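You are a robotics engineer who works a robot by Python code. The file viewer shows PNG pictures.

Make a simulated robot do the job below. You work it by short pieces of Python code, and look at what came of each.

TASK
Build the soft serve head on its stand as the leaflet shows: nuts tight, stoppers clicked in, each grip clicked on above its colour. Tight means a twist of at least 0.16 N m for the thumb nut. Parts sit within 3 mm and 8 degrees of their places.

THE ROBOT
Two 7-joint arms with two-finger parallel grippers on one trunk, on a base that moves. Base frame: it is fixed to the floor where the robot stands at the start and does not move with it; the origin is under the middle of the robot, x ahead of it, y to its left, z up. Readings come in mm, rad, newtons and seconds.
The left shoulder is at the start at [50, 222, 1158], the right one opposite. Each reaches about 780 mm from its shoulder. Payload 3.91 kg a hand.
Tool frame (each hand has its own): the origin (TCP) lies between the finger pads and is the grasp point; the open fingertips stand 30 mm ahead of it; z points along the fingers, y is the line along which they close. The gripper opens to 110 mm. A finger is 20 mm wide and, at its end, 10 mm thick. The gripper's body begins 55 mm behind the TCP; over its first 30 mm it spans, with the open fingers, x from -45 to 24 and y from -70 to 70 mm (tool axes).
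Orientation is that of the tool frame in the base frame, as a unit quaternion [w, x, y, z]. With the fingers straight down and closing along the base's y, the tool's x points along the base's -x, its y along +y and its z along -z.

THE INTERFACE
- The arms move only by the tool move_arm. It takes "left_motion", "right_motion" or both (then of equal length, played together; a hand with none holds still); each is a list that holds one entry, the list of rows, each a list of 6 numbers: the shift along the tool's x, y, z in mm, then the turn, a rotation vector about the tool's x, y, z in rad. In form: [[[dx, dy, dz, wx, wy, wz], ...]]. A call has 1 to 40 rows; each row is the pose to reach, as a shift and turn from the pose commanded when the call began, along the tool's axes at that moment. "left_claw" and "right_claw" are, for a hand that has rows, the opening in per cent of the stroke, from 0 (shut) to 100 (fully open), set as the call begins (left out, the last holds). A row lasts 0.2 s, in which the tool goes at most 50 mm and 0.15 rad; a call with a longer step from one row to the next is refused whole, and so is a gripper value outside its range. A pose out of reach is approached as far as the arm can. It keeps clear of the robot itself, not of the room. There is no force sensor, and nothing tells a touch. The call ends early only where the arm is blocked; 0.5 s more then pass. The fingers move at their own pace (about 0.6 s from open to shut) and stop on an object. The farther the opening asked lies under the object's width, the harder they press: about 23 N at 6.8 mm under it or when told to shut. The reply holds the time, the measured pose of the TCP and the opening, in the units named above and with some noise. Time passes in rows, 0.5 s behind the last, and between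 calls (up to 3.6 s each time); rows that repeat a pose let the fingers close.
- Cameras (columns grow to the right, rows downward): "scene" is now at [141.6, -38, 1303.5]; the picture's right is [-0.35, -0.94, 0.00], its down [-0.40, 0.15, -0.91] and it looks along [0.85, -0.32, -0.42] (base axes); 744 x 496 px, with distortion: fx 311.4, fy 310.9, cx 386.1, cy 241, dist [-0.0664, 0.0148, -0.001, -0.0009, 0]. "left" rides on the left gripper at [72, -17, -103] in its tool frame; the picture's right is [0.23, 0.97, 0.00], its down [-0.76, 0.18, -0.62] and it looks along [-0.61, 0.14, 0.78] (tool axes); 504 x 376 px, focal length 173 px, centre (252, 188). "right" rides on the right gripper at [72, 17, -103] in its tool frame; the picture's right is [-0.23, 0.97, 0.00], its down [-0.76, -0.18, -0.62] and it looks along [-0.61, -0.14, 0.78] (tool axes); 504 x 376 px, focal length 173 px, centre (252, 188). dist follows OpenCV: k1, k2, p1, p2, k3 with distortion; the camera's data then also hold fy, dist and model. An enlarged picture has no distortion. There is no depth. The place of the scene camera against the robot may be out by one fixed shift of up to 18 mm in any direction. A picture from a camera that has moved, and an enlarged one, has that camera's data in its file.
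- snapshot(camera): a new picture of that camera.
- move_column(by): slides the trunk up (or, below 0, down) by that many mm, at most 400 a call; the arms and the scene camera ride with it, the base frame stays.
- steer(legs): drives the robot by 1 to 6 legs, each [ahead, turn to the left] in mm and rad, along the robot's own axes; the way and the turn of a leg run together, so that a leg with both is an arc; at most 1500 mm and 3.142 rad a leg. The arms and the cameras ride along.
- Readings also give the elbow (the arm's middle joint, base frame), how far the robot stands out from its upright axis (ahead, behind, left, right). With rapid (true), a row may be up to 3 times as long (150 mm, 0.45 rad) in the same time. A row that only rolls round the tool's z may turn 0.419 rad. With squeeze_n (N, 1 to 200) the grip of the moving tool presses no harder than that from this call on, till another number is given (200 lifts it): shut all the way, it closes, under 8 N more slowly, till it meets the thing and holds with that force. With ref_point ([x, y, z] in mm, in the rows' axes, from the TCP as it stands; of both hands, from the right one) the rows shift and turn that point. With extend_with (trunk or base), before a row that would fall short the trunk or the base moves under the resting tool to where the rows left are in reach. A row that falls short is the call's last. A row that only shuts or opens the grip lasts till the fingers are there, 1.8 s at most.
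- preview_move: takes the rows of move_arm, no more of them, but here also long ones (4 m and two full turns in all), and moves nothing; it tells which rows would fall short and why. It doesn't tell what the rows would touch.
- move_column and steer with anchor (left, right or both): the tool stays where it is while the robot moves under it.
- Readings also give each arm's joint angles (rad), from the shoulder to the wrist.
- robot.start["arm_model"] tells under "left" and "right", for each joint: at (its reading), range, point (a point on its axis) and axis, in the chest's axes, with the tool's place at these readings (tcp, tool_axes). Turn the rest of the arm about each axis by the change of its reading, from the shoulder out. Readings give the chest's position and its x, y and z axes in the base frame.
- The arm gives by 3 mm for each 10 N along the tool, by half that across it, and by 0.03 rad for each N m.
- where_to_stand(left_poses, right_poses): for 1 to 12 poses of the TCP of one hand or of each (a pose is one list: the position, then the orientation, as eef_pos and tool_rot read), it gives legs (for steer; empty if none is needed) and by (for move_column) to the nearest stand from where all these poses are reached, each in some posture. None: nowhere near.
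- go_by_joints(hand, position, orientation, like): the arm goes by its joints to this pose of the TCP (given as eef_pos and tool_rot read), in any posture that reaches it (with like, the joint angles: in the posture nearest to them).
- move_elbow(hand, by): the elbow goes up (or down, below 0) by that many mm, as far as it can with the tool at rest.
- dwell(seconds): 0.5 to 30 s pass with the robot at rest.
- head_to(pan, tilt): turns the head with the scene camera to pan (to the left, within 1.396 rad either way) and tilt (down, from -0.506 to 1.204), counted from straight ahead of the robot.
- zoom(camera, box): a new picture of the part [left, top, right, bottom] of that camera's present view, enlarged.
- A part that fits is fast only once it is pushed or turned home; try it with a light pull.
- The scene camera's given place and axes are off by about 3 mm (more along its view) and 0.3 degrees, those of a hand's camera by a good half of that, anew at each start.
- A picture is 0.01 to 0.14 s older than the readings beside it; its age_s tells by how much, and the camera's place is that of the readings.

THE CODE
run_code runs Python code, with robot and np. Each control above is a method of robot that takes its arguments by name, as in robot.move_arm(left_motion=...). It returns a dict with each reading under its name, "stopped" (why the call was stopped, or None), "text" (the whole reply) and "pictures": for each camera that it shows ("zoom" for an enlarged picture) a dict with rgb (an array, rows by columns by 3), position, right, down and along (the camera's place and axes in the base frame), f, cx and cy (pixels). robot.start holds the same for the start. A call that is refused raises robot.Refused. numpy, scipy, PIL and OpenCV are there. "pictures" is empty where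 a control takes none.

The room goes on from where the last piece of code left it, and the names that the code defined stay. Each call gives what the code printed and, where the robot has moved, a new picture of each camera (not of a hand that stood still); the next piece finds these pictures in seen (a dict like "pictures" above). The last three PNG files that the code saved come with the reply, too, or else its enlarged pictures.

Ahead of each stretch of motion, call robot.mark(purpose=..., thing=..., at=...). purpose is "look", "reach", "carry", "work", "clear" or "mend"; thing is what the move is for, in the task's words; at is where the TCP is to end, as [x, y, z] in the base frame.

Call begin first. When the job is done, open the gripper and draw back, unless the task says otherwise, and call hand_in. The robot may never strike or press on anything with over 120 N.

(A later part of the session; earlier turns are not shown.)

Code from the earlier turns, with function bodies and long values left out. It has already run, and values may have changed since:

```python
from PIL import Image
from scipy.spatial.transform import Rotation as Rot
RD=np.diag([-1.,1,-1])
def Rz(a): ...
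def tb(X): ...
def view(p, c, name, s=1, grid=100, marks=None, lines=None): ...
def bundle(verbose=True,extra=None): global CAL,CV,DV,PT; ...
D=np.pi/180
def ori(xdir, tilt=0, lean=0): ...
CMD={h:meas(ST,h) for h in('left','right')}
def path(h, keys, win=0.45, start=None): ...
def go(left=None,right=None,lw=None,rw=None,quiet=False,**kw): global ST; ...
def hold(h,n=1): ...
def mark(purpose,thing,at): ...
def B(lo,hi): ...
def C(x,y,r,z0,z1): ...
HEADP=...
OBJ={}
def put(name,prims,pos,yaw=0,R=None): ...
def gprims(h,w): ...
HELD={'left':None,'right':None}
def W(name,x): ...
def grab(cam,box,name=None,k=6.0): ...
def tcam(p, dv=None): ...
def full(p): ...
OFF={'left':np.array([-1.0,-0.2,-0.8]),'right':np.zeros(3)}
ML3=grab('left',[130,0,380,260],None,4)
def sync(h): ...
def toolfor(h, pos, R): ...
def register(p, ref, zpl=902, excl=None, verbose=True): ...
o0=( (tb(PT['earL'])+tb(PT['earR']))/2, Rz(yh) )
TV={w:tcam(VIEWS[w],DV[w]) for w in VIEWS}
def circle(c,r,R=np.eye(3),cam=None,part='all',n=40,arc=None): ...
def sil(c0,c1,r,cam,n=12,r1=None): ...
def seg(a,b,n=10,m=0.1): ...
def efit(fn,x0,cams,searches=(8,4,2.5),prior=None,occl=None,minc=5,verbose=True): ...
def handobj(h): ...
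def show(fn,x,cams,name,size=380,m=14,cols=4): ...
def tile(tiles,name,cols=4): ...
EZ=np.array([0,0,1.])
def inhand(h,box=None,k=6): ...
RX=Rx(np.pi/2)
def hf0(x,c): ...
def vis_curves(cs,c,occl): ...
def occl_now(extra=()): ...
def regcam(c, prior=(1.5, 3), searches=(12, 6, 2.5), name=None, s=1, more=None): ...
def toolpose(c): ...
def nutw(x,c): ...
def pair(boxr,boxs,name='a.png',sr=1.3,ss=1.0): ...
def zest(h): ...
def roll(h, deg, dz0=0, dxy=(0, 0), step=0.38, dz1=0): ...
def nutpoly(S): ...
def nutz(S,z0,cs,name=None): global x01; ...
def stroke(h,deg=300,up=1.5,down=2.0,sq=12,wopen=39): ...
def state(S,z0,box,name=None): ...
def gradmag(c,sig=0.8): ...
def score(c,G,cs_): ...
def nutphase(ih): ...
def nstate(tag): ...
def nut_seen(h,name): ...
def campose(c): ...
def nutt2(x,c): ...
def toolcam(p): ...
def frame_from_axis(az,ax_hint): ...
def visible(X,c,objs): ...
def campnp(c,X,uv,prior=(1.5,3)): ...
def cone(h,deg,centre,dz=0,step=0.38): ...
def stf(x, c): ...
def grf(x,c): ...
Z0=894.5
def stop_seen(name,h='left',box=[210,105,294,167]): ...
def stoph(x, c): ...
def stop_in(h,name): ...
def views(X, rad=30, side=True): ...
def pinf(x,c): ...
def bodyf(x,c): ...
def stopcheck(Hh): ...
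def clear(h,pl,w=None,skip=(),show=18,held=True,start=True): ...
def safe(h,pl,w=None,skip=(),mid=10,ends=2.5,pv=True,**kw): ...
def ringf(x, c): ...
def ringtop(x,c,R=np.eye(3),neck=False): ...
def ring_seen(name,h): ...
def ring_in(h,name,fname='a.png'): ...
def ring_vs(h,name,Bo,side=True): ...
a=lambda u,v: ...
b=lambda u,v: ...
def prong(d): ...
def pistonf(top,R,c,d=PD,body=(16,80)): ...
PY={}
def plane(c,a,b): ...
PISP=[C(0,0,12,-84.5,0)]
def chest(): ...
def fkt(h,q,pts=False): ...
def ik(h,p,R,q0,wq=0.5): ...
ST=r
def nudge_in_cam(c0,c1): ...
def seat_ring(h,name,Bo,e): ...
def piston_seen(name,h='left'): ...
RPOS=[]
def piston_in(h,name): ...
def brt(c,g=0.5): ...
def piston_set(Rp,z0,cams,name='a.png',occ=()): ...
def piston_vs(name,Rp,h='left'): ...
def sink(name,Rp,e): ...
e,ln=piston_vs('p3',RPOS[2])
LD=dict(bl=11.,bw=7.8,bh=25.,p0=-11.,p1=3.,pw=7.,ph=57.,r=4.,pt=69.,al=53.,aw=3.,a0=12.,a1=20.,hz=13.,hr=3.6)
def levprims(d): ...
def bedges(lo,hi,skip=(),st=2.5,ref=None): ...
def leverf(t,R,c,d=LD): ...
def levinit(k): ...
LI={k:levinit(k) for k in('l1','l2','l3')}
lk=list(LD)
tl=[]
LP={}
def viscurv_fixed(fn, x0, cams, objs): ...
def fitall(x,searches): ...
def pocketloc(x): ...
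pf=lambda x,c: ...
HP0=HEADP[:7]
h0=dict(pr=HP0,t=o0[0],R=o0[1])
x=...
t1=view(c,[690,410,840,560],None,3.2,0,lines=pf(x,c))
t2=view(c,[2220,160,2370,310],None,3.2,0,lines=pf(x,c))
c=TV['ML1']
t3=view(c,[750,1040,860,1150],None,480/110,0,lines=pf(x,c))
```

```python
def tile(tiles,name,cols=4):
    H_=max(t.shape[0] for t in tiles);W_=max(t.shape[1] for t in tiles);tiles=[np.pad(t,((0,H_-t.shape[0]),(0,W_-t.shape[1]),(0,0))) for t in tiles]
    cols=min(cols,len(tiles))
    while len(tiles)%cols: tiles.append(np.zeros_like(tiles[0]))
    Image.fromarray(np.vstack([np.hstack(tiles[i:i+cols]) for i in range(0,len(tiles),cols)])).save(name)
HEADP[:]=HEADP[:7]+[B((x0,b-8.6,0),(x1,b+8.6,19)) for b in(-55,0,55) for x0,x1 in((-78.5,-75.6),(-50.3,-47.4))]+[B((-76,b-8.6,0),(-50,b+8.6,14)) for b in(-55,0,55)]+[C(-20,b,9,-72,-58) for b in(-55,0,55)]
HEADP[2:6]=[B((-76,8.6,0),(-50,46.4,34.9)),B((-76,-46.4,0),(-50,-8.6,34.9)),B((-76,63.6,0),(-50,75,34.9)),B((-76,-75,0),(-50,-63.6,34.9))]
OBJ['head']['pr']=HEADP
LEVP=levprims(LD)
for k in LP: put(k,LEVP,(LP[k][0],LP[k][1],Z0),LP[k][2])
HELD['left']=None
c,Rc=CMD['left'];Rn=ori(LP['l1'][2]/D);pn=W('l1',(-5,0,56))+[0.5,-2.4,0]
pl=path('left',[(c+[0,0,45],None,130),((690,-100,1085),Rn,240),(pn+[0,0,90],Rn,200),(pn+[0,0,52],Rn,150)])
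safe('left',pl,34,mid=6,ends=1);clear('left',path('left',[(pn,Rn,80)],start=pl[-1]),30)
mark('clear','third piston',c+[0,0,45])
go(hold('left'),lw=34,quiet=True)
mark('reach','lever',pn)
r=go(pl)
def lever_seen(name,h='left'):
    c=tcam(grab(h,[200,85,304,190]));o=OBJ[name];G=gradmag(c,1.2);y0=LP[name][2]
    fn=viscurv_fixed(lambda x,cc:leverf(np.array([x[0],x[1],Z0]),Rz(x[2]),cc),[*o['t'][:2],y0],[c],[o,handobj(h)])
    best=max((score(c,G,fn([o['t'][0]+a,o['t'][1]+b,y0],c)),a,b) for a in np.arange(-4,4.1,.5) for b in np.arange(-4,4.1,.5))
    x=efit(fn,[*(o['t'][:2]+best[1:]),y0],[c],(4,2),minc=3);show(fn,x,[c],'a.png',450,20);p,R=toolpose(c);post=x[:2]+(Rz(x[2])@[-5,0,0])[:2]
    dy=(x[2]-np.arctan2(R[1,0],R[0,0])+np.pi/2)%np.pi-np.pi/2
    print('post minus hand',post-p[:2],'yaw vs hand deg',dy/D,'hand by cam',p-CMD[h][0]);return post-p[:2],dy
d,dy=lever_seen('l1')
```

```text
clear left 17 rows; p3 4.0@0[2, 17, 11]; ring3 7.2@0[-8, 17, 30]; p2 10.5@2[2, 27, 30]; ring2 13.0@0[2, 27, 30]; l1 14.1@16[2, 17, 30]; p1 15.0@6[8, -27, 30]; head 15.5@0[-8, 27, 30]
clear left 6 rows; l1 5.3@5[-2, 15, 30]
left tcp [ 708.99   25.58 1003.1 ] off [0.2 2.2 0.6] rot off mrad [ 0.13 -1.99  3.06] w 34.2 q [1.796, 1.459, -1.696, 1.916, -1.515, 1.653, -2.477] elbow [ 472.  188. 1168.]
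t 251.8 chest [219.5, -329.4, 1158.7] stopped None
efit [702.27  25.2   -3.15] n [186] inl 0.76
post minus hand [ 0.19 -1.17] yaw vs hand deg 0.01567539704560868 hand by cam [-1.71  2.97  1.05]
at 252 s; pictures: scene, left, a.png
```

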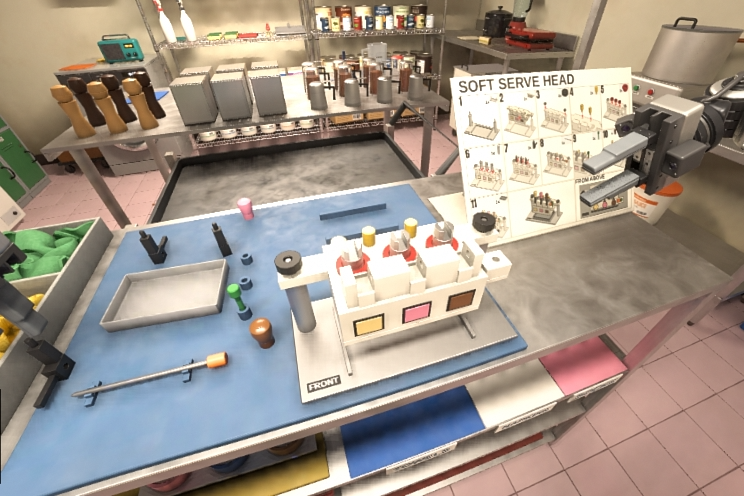

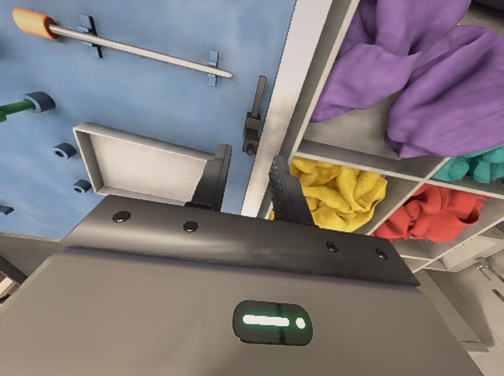

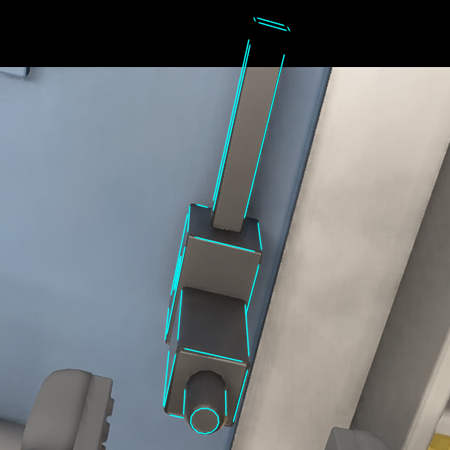

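```python
VROD2=tcam(grab('left',[5,0,245,95],None,4))
def lever_in(name,h='left'):
    ih=inhand(h,[205,90,299,205]);G=gradmag(ih,1.2);o=OBJ[name];R0=CMD[h][1].T@o['R'];R0=RD@Rz(0 if (RD.T@R0)[0,0]>0 else np.pi)
    def pose_(x): R=Rot.from_rotvec(x[3:]).as_matrix()@R0;return x[:3]-R@[-5,0,56],R
    hd=dict(pr=gprims(h,ST[h+'_width'])[:10],t=np.zeros(3),R=np.eye(3));t,R=pose_(np.array([0,0,.7,0,0,0]))
    fn=viscurv_fixed(lambda x,cc:leverf(*pose_(x),cc),np.array([0,0,.7,0,0,0]),[ih],[dict(pr=LEVP,t=t,R=R),lambda c:hd])
    best=max((score(ih,G,fn(np.array([a,0,z,0,0,0]),ih)),a,z) for a in np.arange(-3,3,.4) for z in np.arange(-2,4,.5))
    x=efit(fn,[best[1],0,best[2],0,0,0],[ih],(4,2),prior=[2,.5,1,.01,.01,.02],minc=3);show(fn,x,[ih],'a.png',450,20)
    t,R=pose_(x);HELD[h]=(name,R,t);print('in hand',x[:3],x[3:]/D);return x
c,Rc=CMD['left']
r=go(path('left',[(c+[d[0],d[1],-12],None,70),(c+[d[0],d[1],-52.3],None,80)]),lw=30,quiet=True)
r=go(hold('left'),lw=0)
x=lever_in('l1')
```

```text
left tcp [707.1   21.78 950.6 ] off [-1.88 -0.42  0.4 ] rot off mrad [ 0.13 -1.99  3.06] w 13.3 q [1.684, 1.464, -1.751, 1.934, -1.585, 1.503, -2.466] elbow [ 471.  188. 1158.]
t 253.9 chest [219.5, -329.5, 1158.8] stopped None
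efit [-1.31 -0.12  0.51  0.01 -0.    0.  ] n [122] inl 0.83
in hand [-1.31 -0.12  0.51] [ 0.57 -0.15  0.14]
at 254 s; pictures: scene, left, a.png
```

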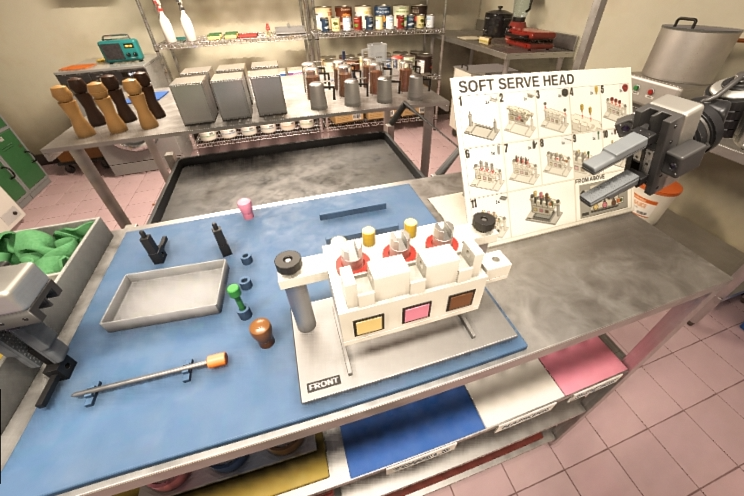

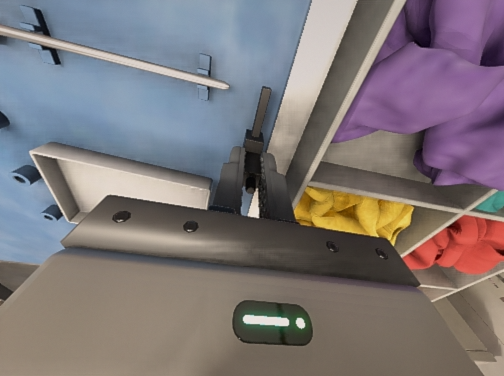

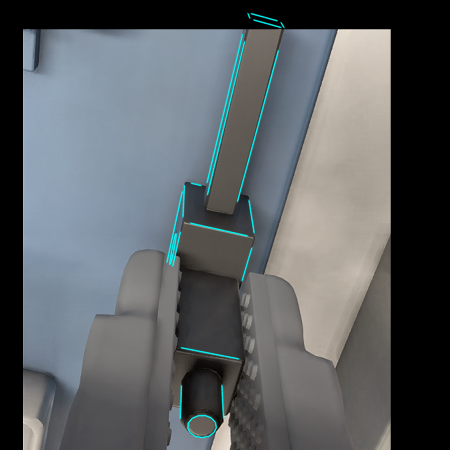

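```python
HELD['left']=('l1',RD@Rz(np.pi+0.1*D)*1.0,np.array([-1.3+5,0,56.5])) if False else HELD['left']
n_,R_,t_=HELD['left'];R0=RD@Rz(0 if (RD.T@R_)[0,0]>0 else np.pi);HELD['left']=(n_,R0,np.array([x[0],0,x[2]])-R0@[-5,0,56])
HY=np.arctan2(OBJ['head']['R'][1,0],OBJ['head']['R'][0,0]);print(HY)
PO=[W('head',(-62.95,b,14)) for b in(55,0,-55)]
OFF['left']=np.array([0.,0.5,0.5])
p1,Rs=toolfor('left',PO[0]+[0,0,24.5],Rz(HY));c,Rc=CMD['left'];print(p1,Rs[:,0])
pl=path('left',[(c+[0,0,45],None,150),((680,-80,1085),ori(260)),((640,-300,1140),ori(345)),(p1+[0,0,22],Rs),(p1,Rs,80)])
safe('left',pl,14,mid=8)
mark('carry','lever',p1)
r=go(pl);sync('left')
def lever_vs(name,Po,own=True,h='left'):
    cs,cr=views(Po+[10,0,45],rad=40);cams=[cs,cr];o=OBJ[name]
    if own:
        more=sum([[a@OBJ[k]['R'].T+OBJ[k]['t'] for a in prong(dict(s=5,r=11.6))] for k in PY],[])+[circle(OBJ[k]['t']+EZ*7.9,20,n=50) for k in('ring1','ring2','ring3')]
        sync(h);cl=regcam(tcam(grab(h,[120,10,390,205],None,4)),searches=(12,6,2.5),more=more);cams.append(cl)
        p,R=toolpose(cl);t0=p+R@HELD[h][2];print('by hand cam',OBJ['head']['R'].T@(t0-Po))
    else: t0=o['t']
    R0=o['R'];pose_=lambda x:(t0+x[:3],Rot.from_rotvec(x[3:]).as_matrix()@R0)
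    oc=[dict(pr=LEVP,t=t0,R=R0),'head',handobj(h)]+[k for k in list(PY)+['l1','l2','l3','nut1'] if k!=name]
    fn=viscurv_fixed(lambda x,cc:leverf(*pose_(x),cc),np.zeros(6),cams,oc)
    x=efit(fn,np.zeros(6),cams,(7,4,2),prior=[1.5,1.5,1.5,.015,.015,.02],minc=3);t,R=pose_(x)
    e=OBJ['head']['R'].T@(t-Po);w=Rot.from_matrix(R@OBJ['head']['R'].T).as_rotvec();print('lever foot vs pocket',e,'turn deg',w/D)
    show(fn,x,cams,'b.png',480,25);return e,w
e,w=lever_vs('l1',PO[0])
```

```text
0.008666755619785733
[ 616.42 -361.05 1107.45] [1.   0.01 0.  ]
clear left 29 rows; l1>head 3.1@28[16, 8, 57]; l1>table 5.6@0[-8, 8, 57]; l1>p1 11.6@28[38, 3, 48]
left tcp [ 613.53 -360.98 1108.1 ] off [-2.89  0.08  0.65] rot off mrad [ 2.14 -1.85 -1.74] w 13.3 q [2.168, 0.295, -1.752, 1.782, -1.012, 1.47, 1.62] elbow [ 610.  -73. 1315.]
t 260.0 chest [219.9, -330.3, 1157.8] stopped None
efit [-0.23  0.01 -0.25  0.03 -0.9  -0.17] n [225] inl 0.92
efit [ 0.02  0.08 -0.6  -0.57  0.62  0.37] n [212] inl 0.72
efit [-2.96  0.18  1.02  7.26 -6.96  1.71] n [434] inl 0.51
by hand cam [-2.36 -0.6  25.82]
efit [-0.09  0.62 -0.86  0.01 -0.   -0.01] n [83, 137, 133] inl 0.74
lever foot vs pocket [-2.45  0.02 24.96] turn deg [ 0.38 -0.02 -0.67]
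at 260 s; pictures: scene, left, b.png
```

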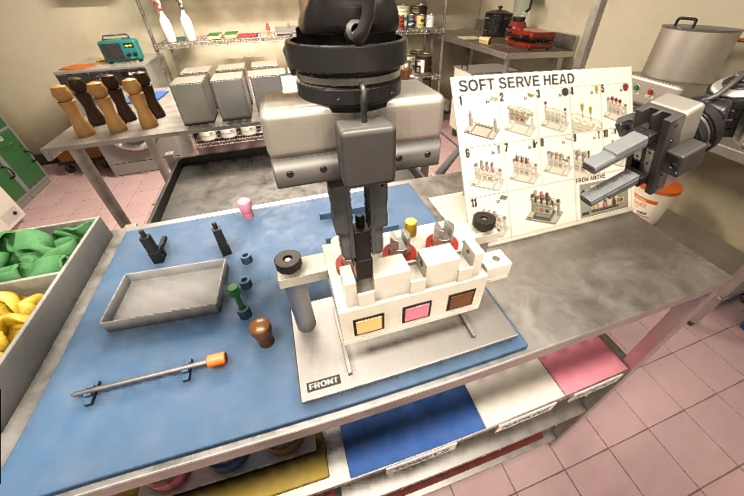

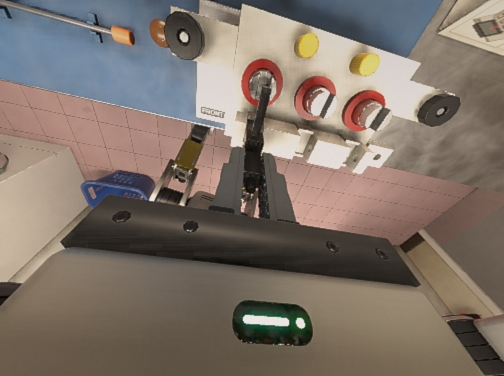

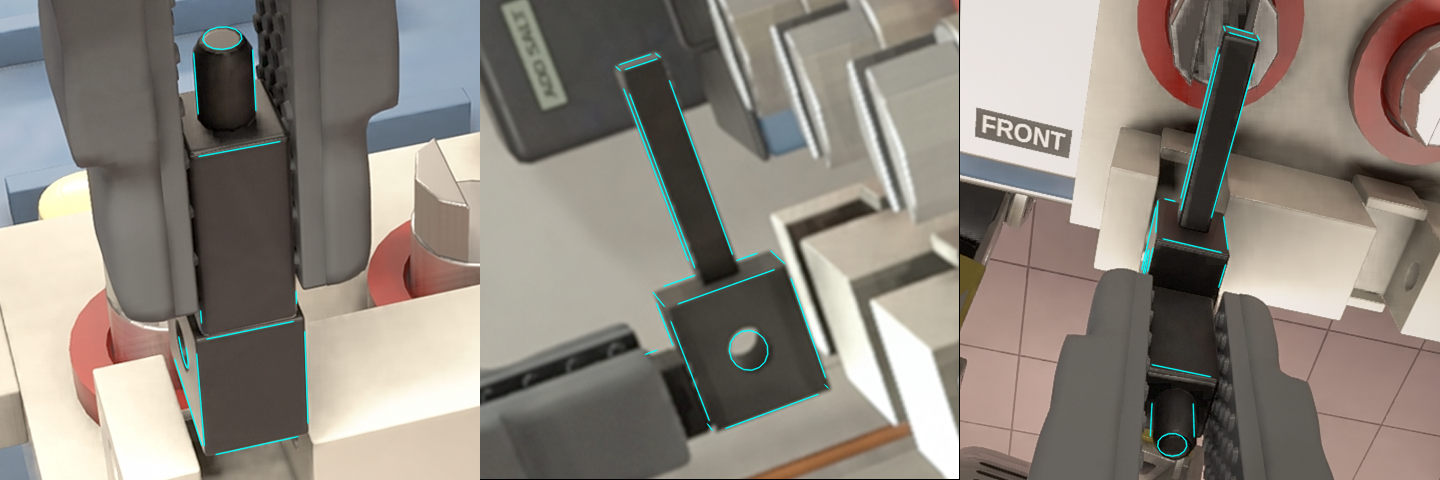

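```python
e2,w2=lever_vs('l1',PO[0],own=False)
def adjust(h,dp,w=(0,0,0),about=None):
    c,R=CMD[h];Rw=Rot.from_rotvec(w).as_matrix();a=c if about is None else about
    return a+Rw@(c-a)+dp,Rw@R
foot=OBJ['l1']['t']
p,R=adjust('left',np.array([-(e[0]+e2[0])/2,-(e[1]+e2[1])/2,-2.3]),(0,0,-(w[2]+w2[2])/2*.8),foot)
r=go(path('left',[(p,R,12)]));OFF['left']=zest('left')-CMD['left'][0];sync('left')
e,w=lever_vs('l1',PO[0],own=False)
```

```text
efit [-0.21  0.02 -0.23  0.01 -0.8  -0.19] n [225] inl 0.92
efit [ 0.02 -0.01 -0.54 -0.63  0.44  0.41] n [212] inl 0.70
efit [-2.65  0.09  0.57  0.01  0.01 -0.01] n [63, 145] inl 0.71
lever foot vs pocket [-2.59  0.15 25.08] turn deg [ 0.5   0.56 -0.29]
left tcp [ 618.84 -360.64 1106.6 ] off [-0.11  0.52  1.45] rot off mrad [ 0.15 -1.99 -0.48] w 13.3 q [2.161, 0.297, -1.759, 1.775, -1.021, 1.466, 1.62] elbow [ 613.  -71. 1314.]
t 261.1 chest [219.9, -330.3, 1157.8] stopped None
off by reading [-0.11  0.52  1.45] cam [0.18 0.29 0.2 ] fk [ 0.06 -0.28  1.79]
efit [-0.23 -0.07 -0.19  0.2  -0.78 -0.03] n [228] inl 0.92
efit [ 0.31  0.81 -0.07 -3.51  3.12  1.06] n [199] inl 0.71
efit [-1.14  0.66 -1.15  0.01  0.01 -0.01] n [84, 135] inl 0.73
lever foot vs pocket [ 1.47  0.27 21.7 ] turn deg [0.4  0.49 0.08]
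at 261 s; pictures: scene, left, b.png
```

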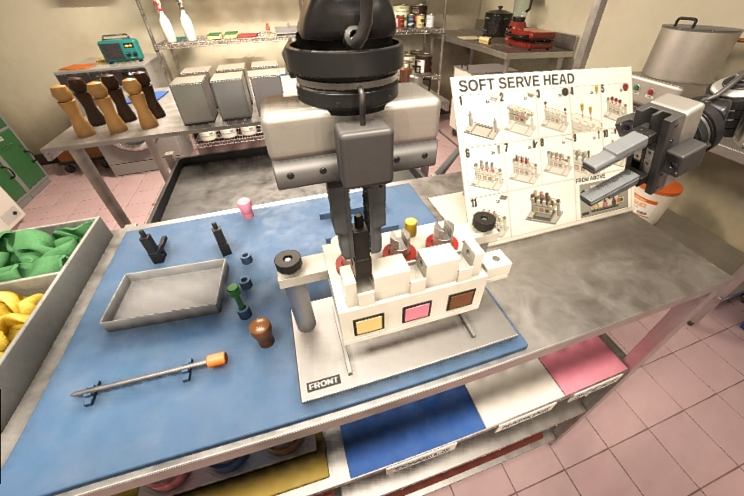

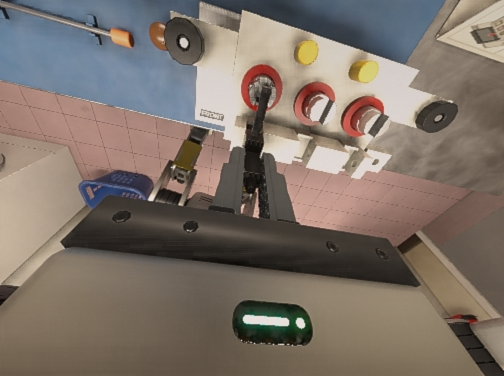

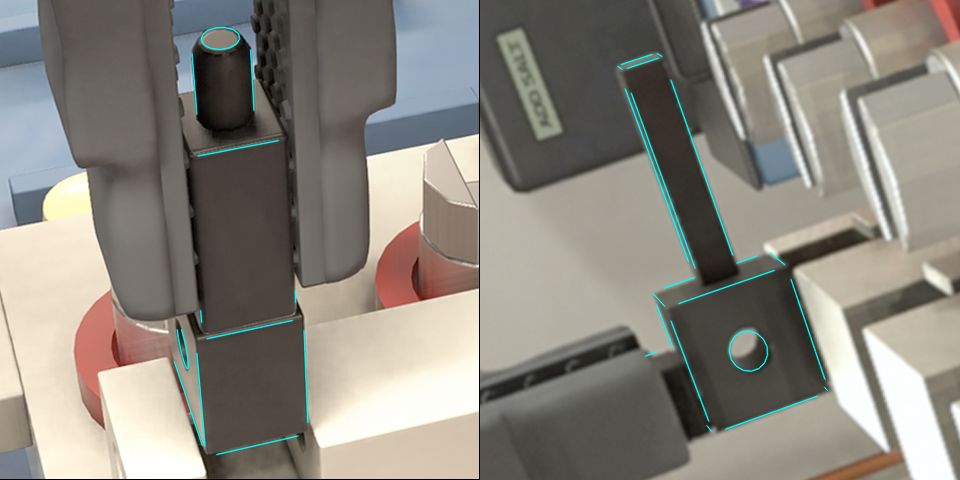

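```python
def lever_step(name,Po,dp,v=20):
    c,Rc=CMD['left'];go(path('left',[(c+OBJ['head']['R']@np.array(dp,float),None,v)]),quiet=True);OFF['left']=zest('left')-CMD['left'][0];sync('left')
    return lever_vs(name,Po,own=False)
e,w=lever_step('l1',PO[0],[-1.0,-0.15,-14.5])
```

```text
off by reading [0.3  0.99 1.25] cam [ 1.09  0.58 -0.22] fk [-0.21  0.24  0.79]
efit [-0.18 -0.03  0.04  0.25 -0.27 -0.19] n [213] inl 0.93
efit [-0.04  0.12 -0.56 -1.26  1.2   0.08] n [200] inl 0.74
efit [-1.34  0.51 -0.81  0.    0.01 -0.02] n [69, 98] inl 0.65
lever foot vs pocket [0.63 0.39 7.  ] turn deg [ 0.07  0.85 -0.89]
at 263 s; pictures: scene, left, b.png
```

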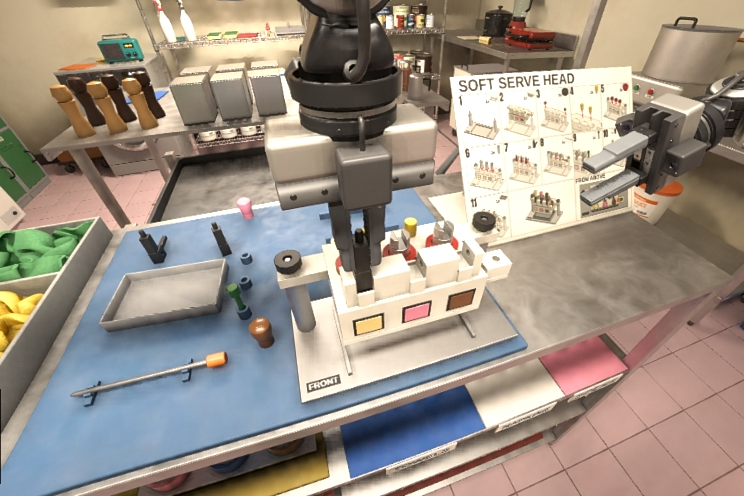

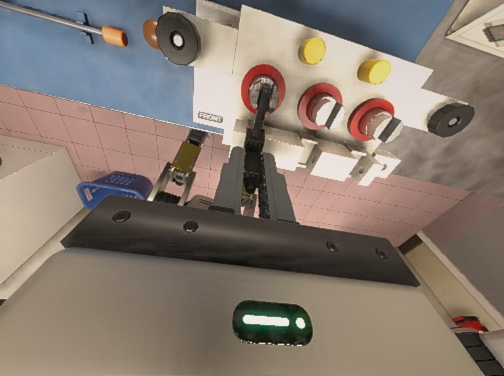

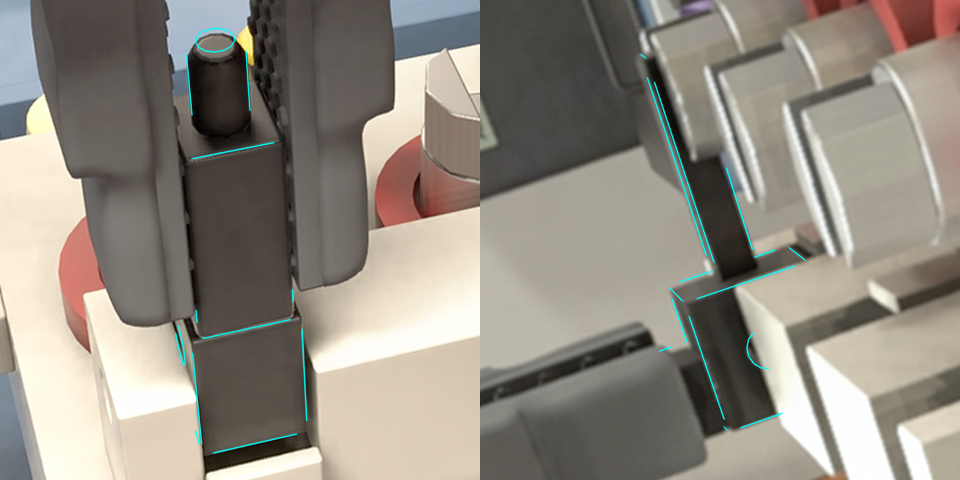

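```python
c,Rc=CMD['left'];go(path('left',[(c+[-.7,-.1,-1],None,8),(c+[-.7,-.1,-7.8],None,15)]));OFF['left']=zest('left')-CMD['left'][0];sync('left')
e,w=lever_vs('l1',PO[0],own=False)
```

```text
left tcp [ 617.19 -361.17 1084.4 ] off [-0.09  0.23  1.55] rot off mrad [ 0.15 -1.99 -0.48] w 13.3 q [2.129, 0.295, -1.785, 1.812, -1.059, 1.421, 1.642] elbow [ 617.  -73. 1310.]
t 264.0 chest [219.7, -330.2, 1157.9] stopped None
off by reading [-0.09  0.23  1.55] cam [0.51 0.65 0.91] fk [-0.39  0.06  1.87]
efit [-0.23  0.15 -0.21 -0.26 -0.6  -0.49] n [211] inl 0.91
efit [ 0.    0.53  0.09 -2.96  1.6   0.78] n [198] inl 0.73
efit [ 0.51 -0.48 -1.16 -0.01 -0.   -0.04] n [61, 55] inl 0.67
lever foot vs pocket [ 1.37 -1.   -0.32] turn deg [-0.4  -0.11 -1.7 ]
at 264 s; pictures: scene, left, b.png
```

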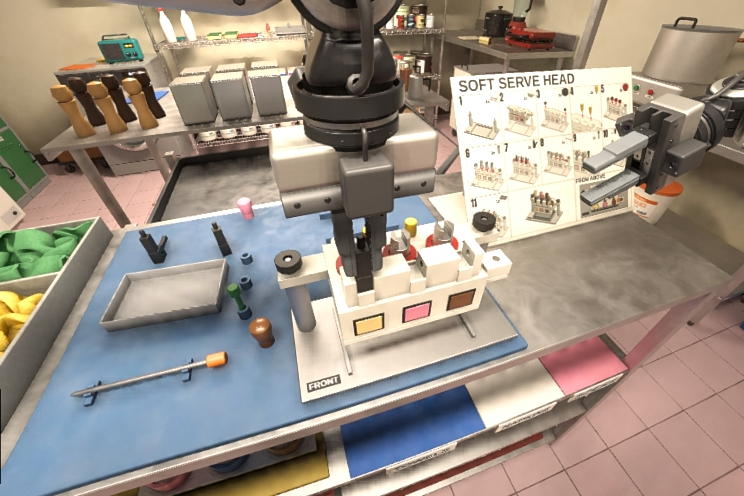

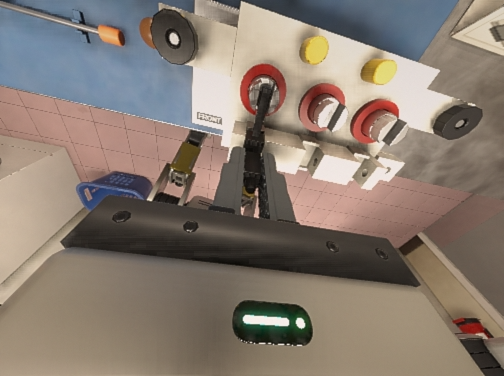

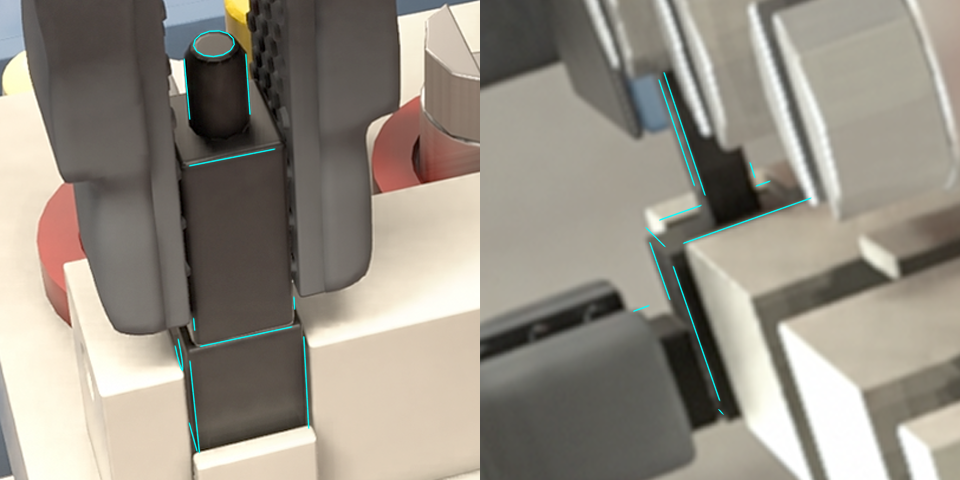

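```python
import inspect
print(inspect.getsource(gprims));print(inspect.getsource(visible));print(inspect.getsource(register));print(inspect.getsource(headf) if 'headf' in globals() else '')
print(OBJ['head']['pr']);print({k:(OBJ[k]['t'],OBJ[k]['pr']) for k in ['rod','green','hgreen','pink','brown','van','tray']})
e,w=lever_vs('l1',PO[0],own=False)
```

```text
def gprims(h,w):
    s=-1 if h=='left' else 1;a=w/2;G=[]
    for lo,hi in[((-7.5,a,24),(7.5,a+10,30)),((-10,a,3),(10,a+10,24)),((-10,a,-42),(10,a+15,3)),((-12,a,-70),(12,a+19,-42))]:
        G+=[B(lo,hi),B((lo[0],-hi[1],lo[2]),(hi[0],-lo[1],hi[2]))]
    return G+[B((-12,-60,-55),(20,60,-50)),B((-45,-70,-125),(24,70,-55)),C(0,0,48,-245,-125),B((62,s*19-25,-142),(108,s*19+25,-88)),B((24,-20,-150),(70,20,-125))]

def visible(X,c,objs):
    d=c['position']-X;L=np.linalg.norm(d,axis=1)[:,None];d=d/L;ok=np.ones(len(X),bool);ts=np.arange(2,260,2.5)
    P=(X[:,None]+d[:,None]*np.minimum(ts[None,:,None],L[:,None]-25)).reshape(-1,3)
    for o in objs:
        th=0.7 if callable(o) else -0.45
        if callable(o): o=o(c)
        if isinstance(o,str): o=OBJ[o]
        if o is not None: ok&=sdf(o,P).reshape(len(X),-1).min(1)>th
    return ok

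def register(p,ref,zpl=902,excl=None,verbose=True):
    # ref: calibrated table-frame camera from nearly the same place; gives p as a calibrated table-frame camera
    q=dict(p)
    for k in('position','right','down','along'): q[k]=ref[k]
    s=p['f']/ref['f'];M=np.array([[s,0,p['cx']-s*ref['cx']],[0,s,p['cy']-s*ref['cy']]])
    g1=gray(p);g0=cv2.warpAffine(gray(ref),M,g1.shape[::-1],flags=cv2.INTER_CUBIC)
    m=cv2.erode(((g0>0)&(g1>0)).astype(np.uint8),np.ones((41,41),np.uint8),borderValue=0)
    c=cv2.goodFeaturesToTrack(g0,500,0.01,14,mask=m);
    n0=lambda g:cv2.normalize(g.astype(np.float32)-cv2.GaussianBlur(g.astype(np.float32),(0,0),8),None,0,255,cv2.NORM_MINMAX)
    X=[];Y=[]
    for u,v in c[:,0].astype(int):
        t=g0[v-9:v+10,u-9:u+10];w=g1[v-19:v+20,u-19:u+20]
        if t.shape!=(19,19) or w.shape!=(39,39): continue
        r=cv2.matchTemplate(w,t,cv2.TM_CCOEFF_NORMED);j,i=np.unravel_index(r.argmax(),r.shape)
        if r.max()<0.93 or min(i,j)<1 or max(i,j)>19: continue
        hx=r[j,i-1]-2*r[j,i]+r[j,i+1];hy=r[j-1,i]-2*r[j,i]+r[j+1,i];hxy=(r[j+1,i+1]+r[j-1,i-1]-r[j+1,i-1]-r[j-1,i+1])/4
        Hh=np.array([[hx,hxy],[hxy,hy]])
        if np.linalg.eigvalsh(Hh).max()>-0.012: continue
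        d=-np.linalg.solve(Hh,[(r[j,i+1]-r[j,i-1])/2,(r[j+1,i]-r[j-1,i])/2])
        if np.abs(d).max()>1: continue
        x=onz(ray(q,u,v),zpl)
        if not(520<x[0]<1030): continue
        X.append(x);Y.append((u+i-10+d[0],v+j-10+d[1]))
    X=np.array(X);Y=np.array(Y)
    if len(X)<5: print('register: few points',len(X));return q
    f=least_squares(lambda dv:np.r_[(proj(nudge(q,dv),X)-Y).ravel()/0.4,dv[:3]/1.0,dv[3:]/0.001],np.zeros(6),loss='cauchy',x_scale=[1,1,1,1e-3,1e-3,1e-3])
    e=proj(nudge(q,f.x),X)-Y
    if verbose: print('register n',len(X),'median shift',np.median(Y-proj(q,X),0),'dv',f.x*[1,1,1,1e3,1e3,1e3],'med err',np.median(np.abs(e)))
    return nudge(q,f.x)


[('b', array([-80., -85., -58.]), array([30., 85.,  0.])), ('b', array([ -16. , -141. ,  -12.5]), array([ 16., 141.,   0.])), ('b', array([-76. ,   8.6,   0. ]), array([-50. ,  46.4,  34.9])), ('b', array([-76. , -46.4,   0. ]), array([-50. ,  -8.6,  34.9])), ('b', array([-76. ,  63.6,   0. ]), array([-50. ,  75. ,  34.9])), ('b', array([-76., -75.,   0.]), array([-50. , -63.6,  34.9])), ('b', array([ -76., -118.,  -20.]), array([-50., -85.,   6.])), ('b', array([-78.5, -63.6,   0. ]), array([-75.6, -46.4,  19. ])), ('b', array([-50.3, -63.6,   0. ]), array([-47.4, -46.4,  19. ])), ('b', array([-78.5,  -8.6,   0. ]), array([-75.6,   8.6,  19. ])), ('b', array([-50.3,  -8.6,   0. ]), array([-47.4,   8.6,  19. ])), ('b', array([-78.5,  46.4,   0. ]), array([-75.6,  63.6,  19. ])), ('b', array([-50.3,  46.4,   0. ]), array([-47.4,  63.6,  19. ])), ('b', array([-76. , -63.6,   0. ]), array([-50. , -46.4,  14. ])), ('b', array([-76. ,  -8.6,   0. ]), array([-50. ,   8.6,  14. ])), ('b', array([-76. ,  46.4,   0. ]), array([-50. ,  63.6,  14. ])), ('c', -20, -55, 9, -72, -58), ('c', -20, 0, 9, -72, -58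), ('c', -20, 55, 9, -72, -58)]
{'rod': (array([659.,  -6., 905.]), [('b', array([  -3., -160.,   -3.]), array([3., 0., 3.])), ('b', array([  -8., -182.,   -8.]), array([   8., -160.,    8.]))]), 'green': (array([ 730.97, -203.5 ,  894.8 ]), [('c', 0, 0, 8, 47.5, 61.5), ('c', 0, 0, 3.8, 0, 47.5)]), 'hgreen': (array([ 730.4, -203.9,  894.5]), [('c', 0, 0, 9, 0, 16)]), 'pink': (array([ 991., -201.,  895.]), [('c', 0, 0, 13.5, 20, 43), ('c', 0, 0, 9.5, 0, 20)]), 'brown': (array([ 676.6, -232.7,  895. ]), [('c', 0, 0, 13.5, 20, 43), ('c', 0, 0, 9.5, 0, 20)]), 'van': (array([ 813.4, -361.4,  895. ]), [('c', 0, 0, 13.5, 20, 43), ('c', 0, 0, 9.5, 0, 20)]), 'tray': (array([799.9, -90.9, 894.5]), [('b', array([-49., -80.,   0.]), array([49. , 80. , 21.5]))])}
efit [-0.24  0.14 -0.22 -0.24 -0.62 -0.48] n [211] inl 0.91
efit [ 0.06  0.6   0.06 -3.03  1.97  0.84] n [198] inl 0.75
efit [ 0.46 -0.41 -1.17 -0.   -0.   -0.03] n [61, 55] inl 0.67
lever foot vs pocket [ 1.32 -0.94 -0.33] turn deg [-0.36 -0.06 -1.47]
at 264 s; pictures: b.png
```

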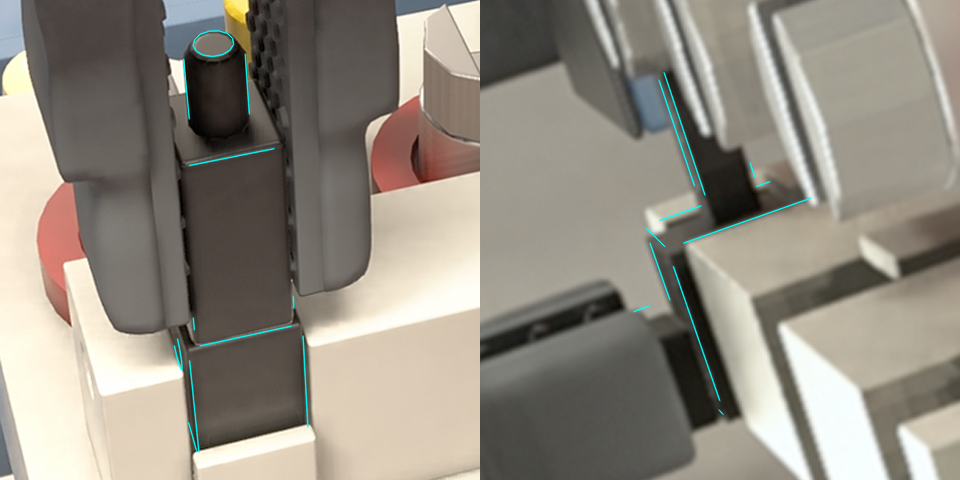

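```python
put('l1',LEVP,PO[0],HY);HELD['left']=None
c,Rc=CMD['left'];OFF['left']=np.zeros(3)
g2=W('l2',(-5,0,56));R2=ori(LP['l2'][2]/D)
pl=hold('left',2)+path('left',[(c+[0,0,55],None,120),(c+[40,70,62],None,260),(g2+[-25,-30,95],R2,260),(g2+[0,0,52],R2,160)])
clear('left',pl,30)
safe('left',pl[3:],30,ends=1,mid=2.5)
mark('clear','lever',c+[0,0,55])
go(pl[:5],lw=30,quiet=True)
mark('reach','lever',g2)
go(pl[5:])
d,dy=lever_seen('l2')
```

```text
clear left 17 rows; l1 3.1@5[-8, 15, 30]; head 5.0@0[8, -20, 30]; l2 14.5@16[-2, 15, 30]
clear left 14 rows; l1 3.1@2[-8, 15, 30]; l2 14.5@13[-2, 15, 30]
left tcp [ 898.61  -49.37 1002.  ] off [-0.17 -1.01 -0.5 ] rot off mrad [-2.21  3.89  2.44] w 30.2 q [1.789, 0.714, -1.918, 0.918, -1.314, 1.517, 0.349] elbow [ 623.   41. 1203.]
t 268.6 chest [220.5, -328.8, 1157.9] stopped None
efit [904.06 -50.11  -0.03] n [184] inl 0.82
post minus hand [ 0.96 -0.97] yaw vs hand deg -0.28050160187357986 hand by cam [-0.67 -0.61 -1.11]
at 269 s; pictures: scene, left, a.png
```

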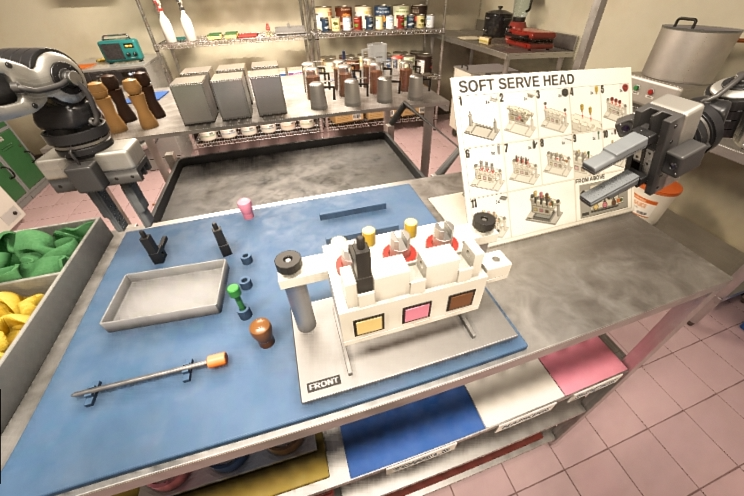

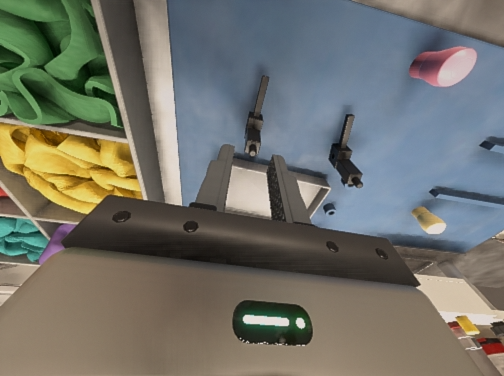

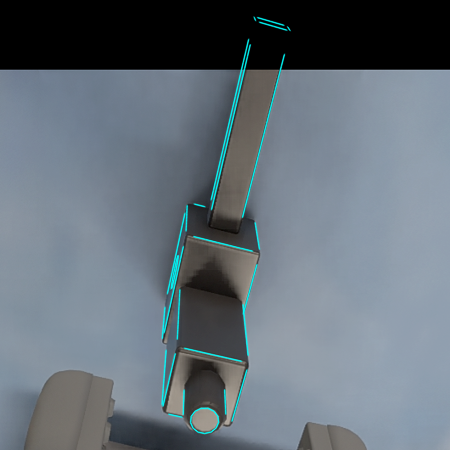

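```python
VPINK=tcam(grab('left',[395,30,490,105],None,5))
VPINK_cmd=CMD['left']
view(VPINK,full(VPINK),'c.png',1)
c,Rc=CMD['left'];tg=c+[d[0],d[1],-51]
mark('reach','lever',tg)
pl=path('left',[(tg,None,110)]);clear('left',pl,30)
go(pl,quiet=True)
go(hold('left',1),lw=0)
x=lever_in('l2')
```

```text
clear left 5 rows; l2 7.1@4[-8, -15, 30]
left tcp [899.74 -48.81 951.6 ] off [0.01 0.52 0.1 ] rot off mrad [-2.21  3.89  2.44] w 13.5 q [1.693, 0.709, -1.92, 0.906, -1.326, 1.421, 0.344] elbow [ 631.   39. 1181.]
t 270.6 chest [220.4, -328.8, 1157.9] stopped None
efit [-0.38 -0.32  0.03 -0.   -0.    0.01] n [128] inl 0.90
in hand [-0.38 -0.32  0.03] [-0.18 -0.29  0.33]
at 271 s; pictures: scene, left, c.png, a.png
```

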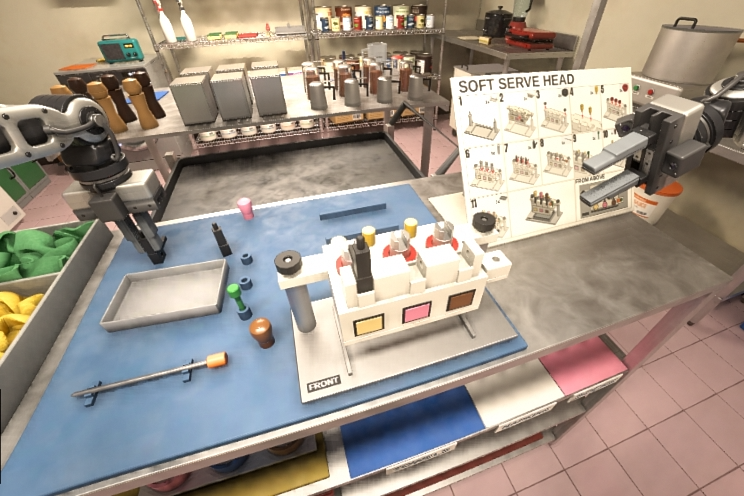

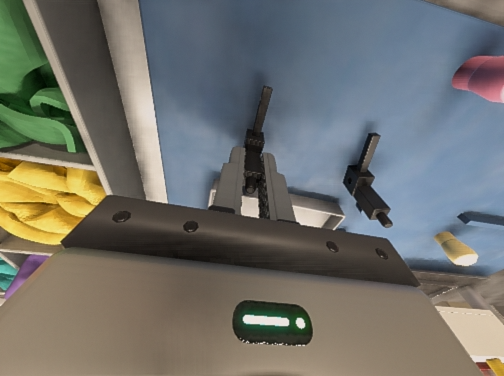

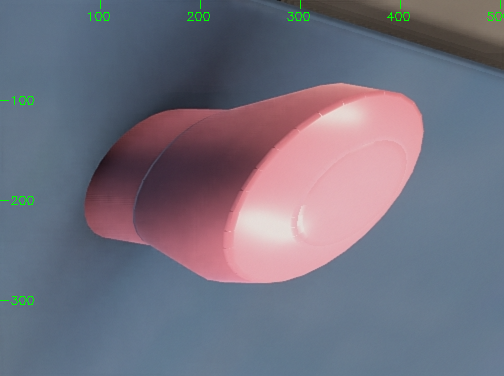

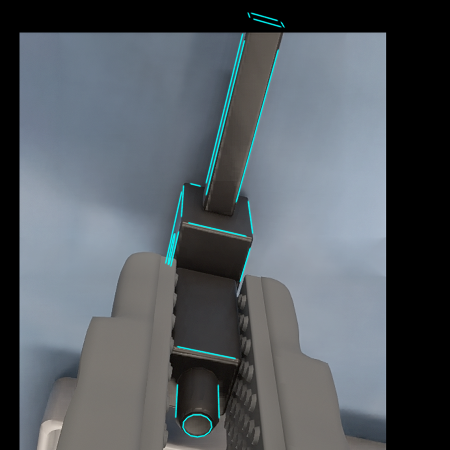

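```python
R0=RD@Rz(0 if (RD.T@HELD['left'][1])[0,0]>0 else np.pi);HELD['left']=('l2',R0,np.array([x[0],0,x[2]])-R0@[-5,0,56]);print(HELD['left'])
OFF['left']=np.zeros(3);sync('left')
c,Rc=CMD['left'];tg,Rt=toolfor('left',PO[1]+[0,0,24.5],Rz(HY))
pl=path('left',[(c+[0,0,45],None,150),(np.array([820,-160,1075]),None,260),(np.array([735,-290,1128]),Rt,260),(np.array([655,-400,1128]),Rt,240),(tg+[3,0,14],Rt,160),(tg,Rt,80)])
safe('left',pl,13.5,ends=-1,mid=6)
mark('carry','lever',tg-[0,0,24.5])
go(pl)
OFF['left']=zest('left')-CMD['left'][0];sync('left')
e,w=lever_vs('l2',PO[1],own=False)
```

```text
('l2', array([[ 1.,  0.,  0.],
       [ 0., -1.,  0.],
       [ 0.,  0., -1.]]), array([ 4.62,  0.  , 56.03]))
clear left 15 rows; l2>head 3.6@14[16, -8, 56]; l2>table 7.6@0[-7, 8, 56]; l2>p2 12.3@14[35, 3, 48]
Traceback (most recent call last):
  File "code127", line 7, in <module>
    go(pl)
    ~~^^^^
  File "code23", line 47, in go
    r=robot.move_arm(**a,**kw);ST=r
Refused: row 5 steps farther than a row can; nothing moved
at 271 s; pictures: scene
```

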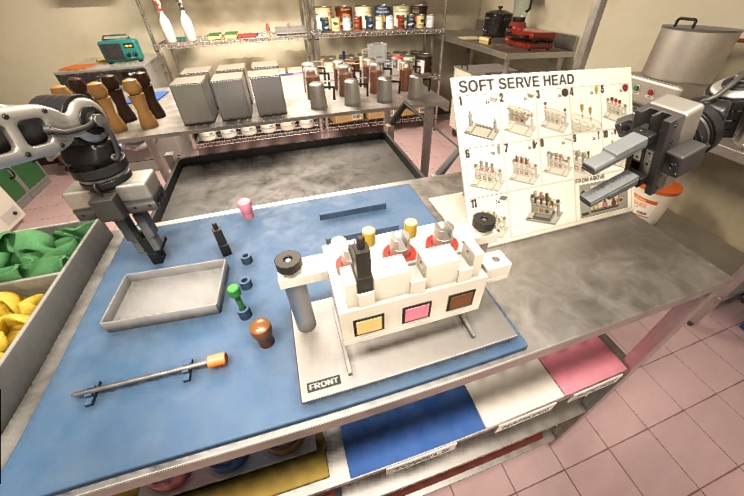

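```python
pl=path('left',[(c+[0,0,45],None,150),(np.array([820,-160,1075]),None,240),(np.array([735,-290,1128]),Rt,240),(np.array([655,-400,1128]),Rt,230),(tg+[3,0,14],Rt,160),(tg,Rt,80)])
safe('left',pl,13.5,ends=-1,mid=6)
mark('carry','lever',tg-[0,0,24.5])
go(pl)
OFF['left']=zest('left')-CMD['left'][0];sync('left')
e,w=lever_vs('l2',PO[1],own=False)
```

```text
clear left 16 rows; l2>head 3.6@15[16, -8, 56]; l2>table 7.3@0[-7, 8, 56]; l2>p2 12.3@15[35, 3, 48]
left tcp [ 615.51 -415.53 1108.  ] off [-0.46  0.03  0.62] rot off mrad [-2.44  5.83 -3.73] w 13.5 q [2.122, 0.117, -1.731, 1.59, -1.018, 1.484, 1.62] elbow [ 609. -129. 1312.]
t 274.2 chest [219.6, -330.2, 1159.2] stopped None
off by reading [-0.46  0.03  0.62] cam [-0.56 -0.37  1.08] fk [-0.75 -0.67  0.87]
efit [ 0.08 -0.67  0.75  2.07  0.38 -0.52] n [190] inl 0.89
efit [ 0.17  0.54  0.47 -4.88  2.36  0.33] n [197] inl 0.74
efit [-1.44  0.4  -1.42  0.01  0.02 -0.02] n [62, 136] inl 0.76
lever foot vs pocket [-1.97  0.11 23.95] turn deg [ 0.21  1.16 -0.99]
at 274 s; pictures: scene, left, b.png
```

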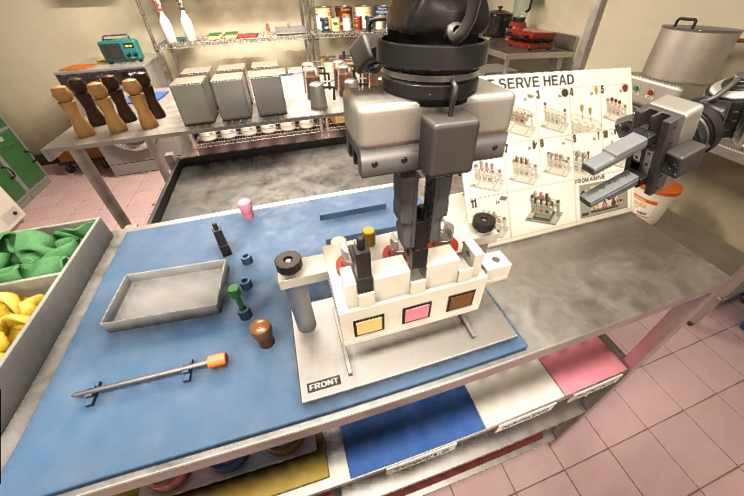

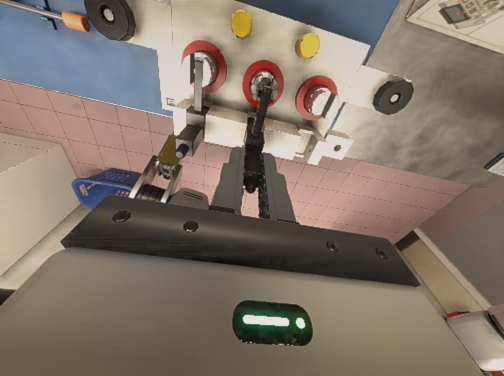

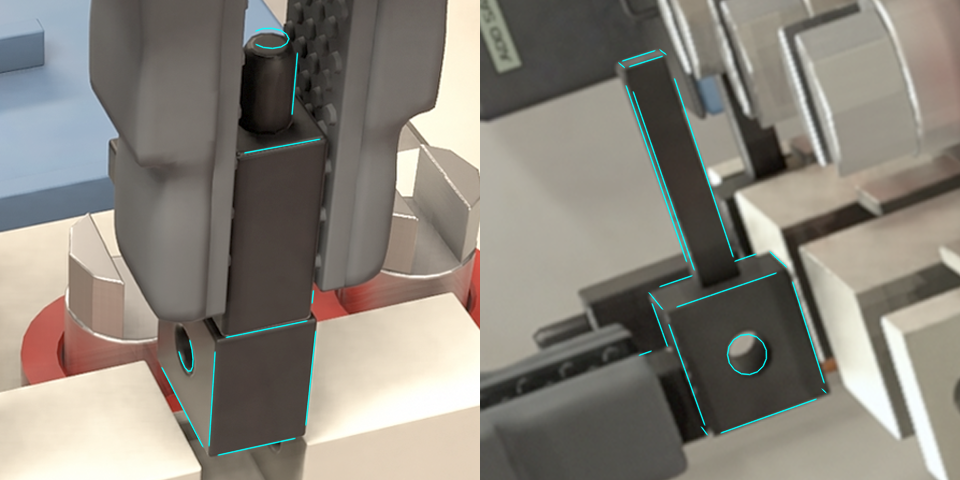

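```python
c,Rc=CMD['left'];Rh=OBJ['head']['R']
foot=PO[1]+Rh@e
p1,R1=adjust('left',Rh@np.array([1.7,-0.1,-2]),(0,-0.6*D,0.5*D),about=foot)
pl=path('left',[(p1,R1,25),(p1+[0,0,-15.0],R1,40)])
go(pl,quiet=True);OFF['left']=zest('left')-CMD['left'][0];sync('left')
e,w=lever_vs('l2',PO[1],own=False)
```

```text
off by reading [1.15 0.12 0.84] cam [1.23 0.68 1.35] fk [-0.52  0.1   1.06]
efit [ 0.04 -0.29  0.53  0.65  0.88 -0.22] n [182] inl 0.90
efit [ 0.16  0.43 -0.55 -2.02  2.02  1.09] n [179] inl 0.72
efit [-1.88  0.42 -1.    0.    0.02 -0.02] n [60, 95] inl 0.71
lever foot vs pocket [0.46 0.66 7.61] turn deg [-0.02  0.59 -0.6 ]
at 276 s; pictures: scene, left, b.png
```

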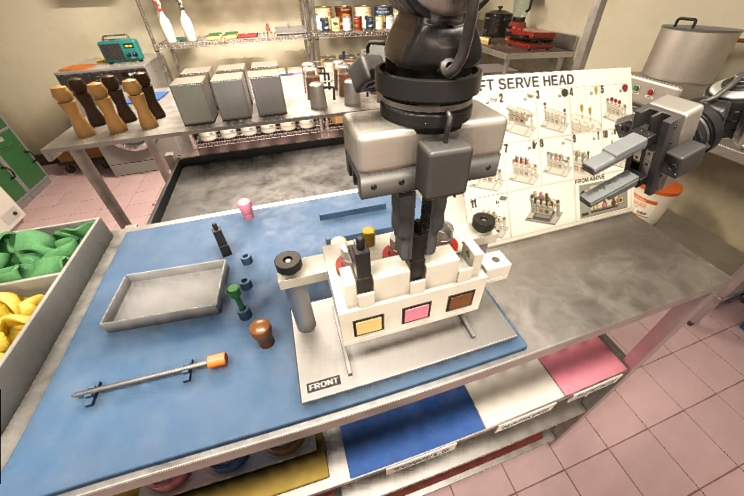

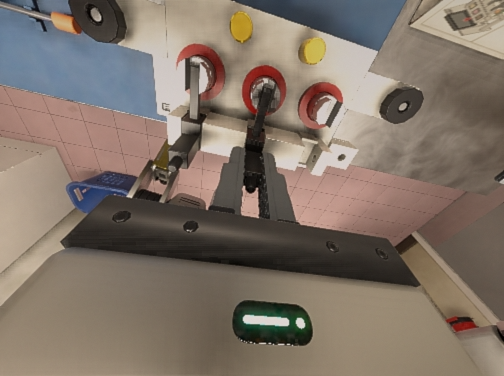

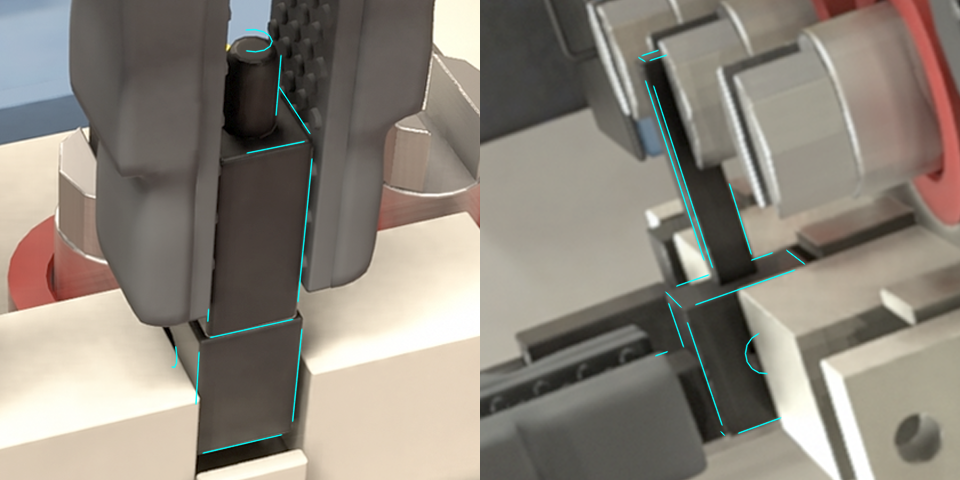

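```python
e,w=lever_step('l2',PO[1],[-0.4,-0.4,-7.9])
```

```text
off by reading [-0.04 -0.52  5.95] cam [1.  0.7 6. ] fk [ 1.09 -0.04  7.7 ]
efit [-1.05  0.36  0.23  0.19 -0.4  -0.02] n [179] inl 0.88
efit [-0.65  0.82 -0.31 -1.12  0.77  0.3 ] n [183] inl 0.77
efit [-0.8  -0.64  0.04 -0.    0.02 -0.07] n [57, 87] inl 0.51
lever foot vs pocket [ 1.21 -1.05  6.21] turn deg [-0.32  0.8  -3.69]
at 277 s; pictures: scene, b.png
```

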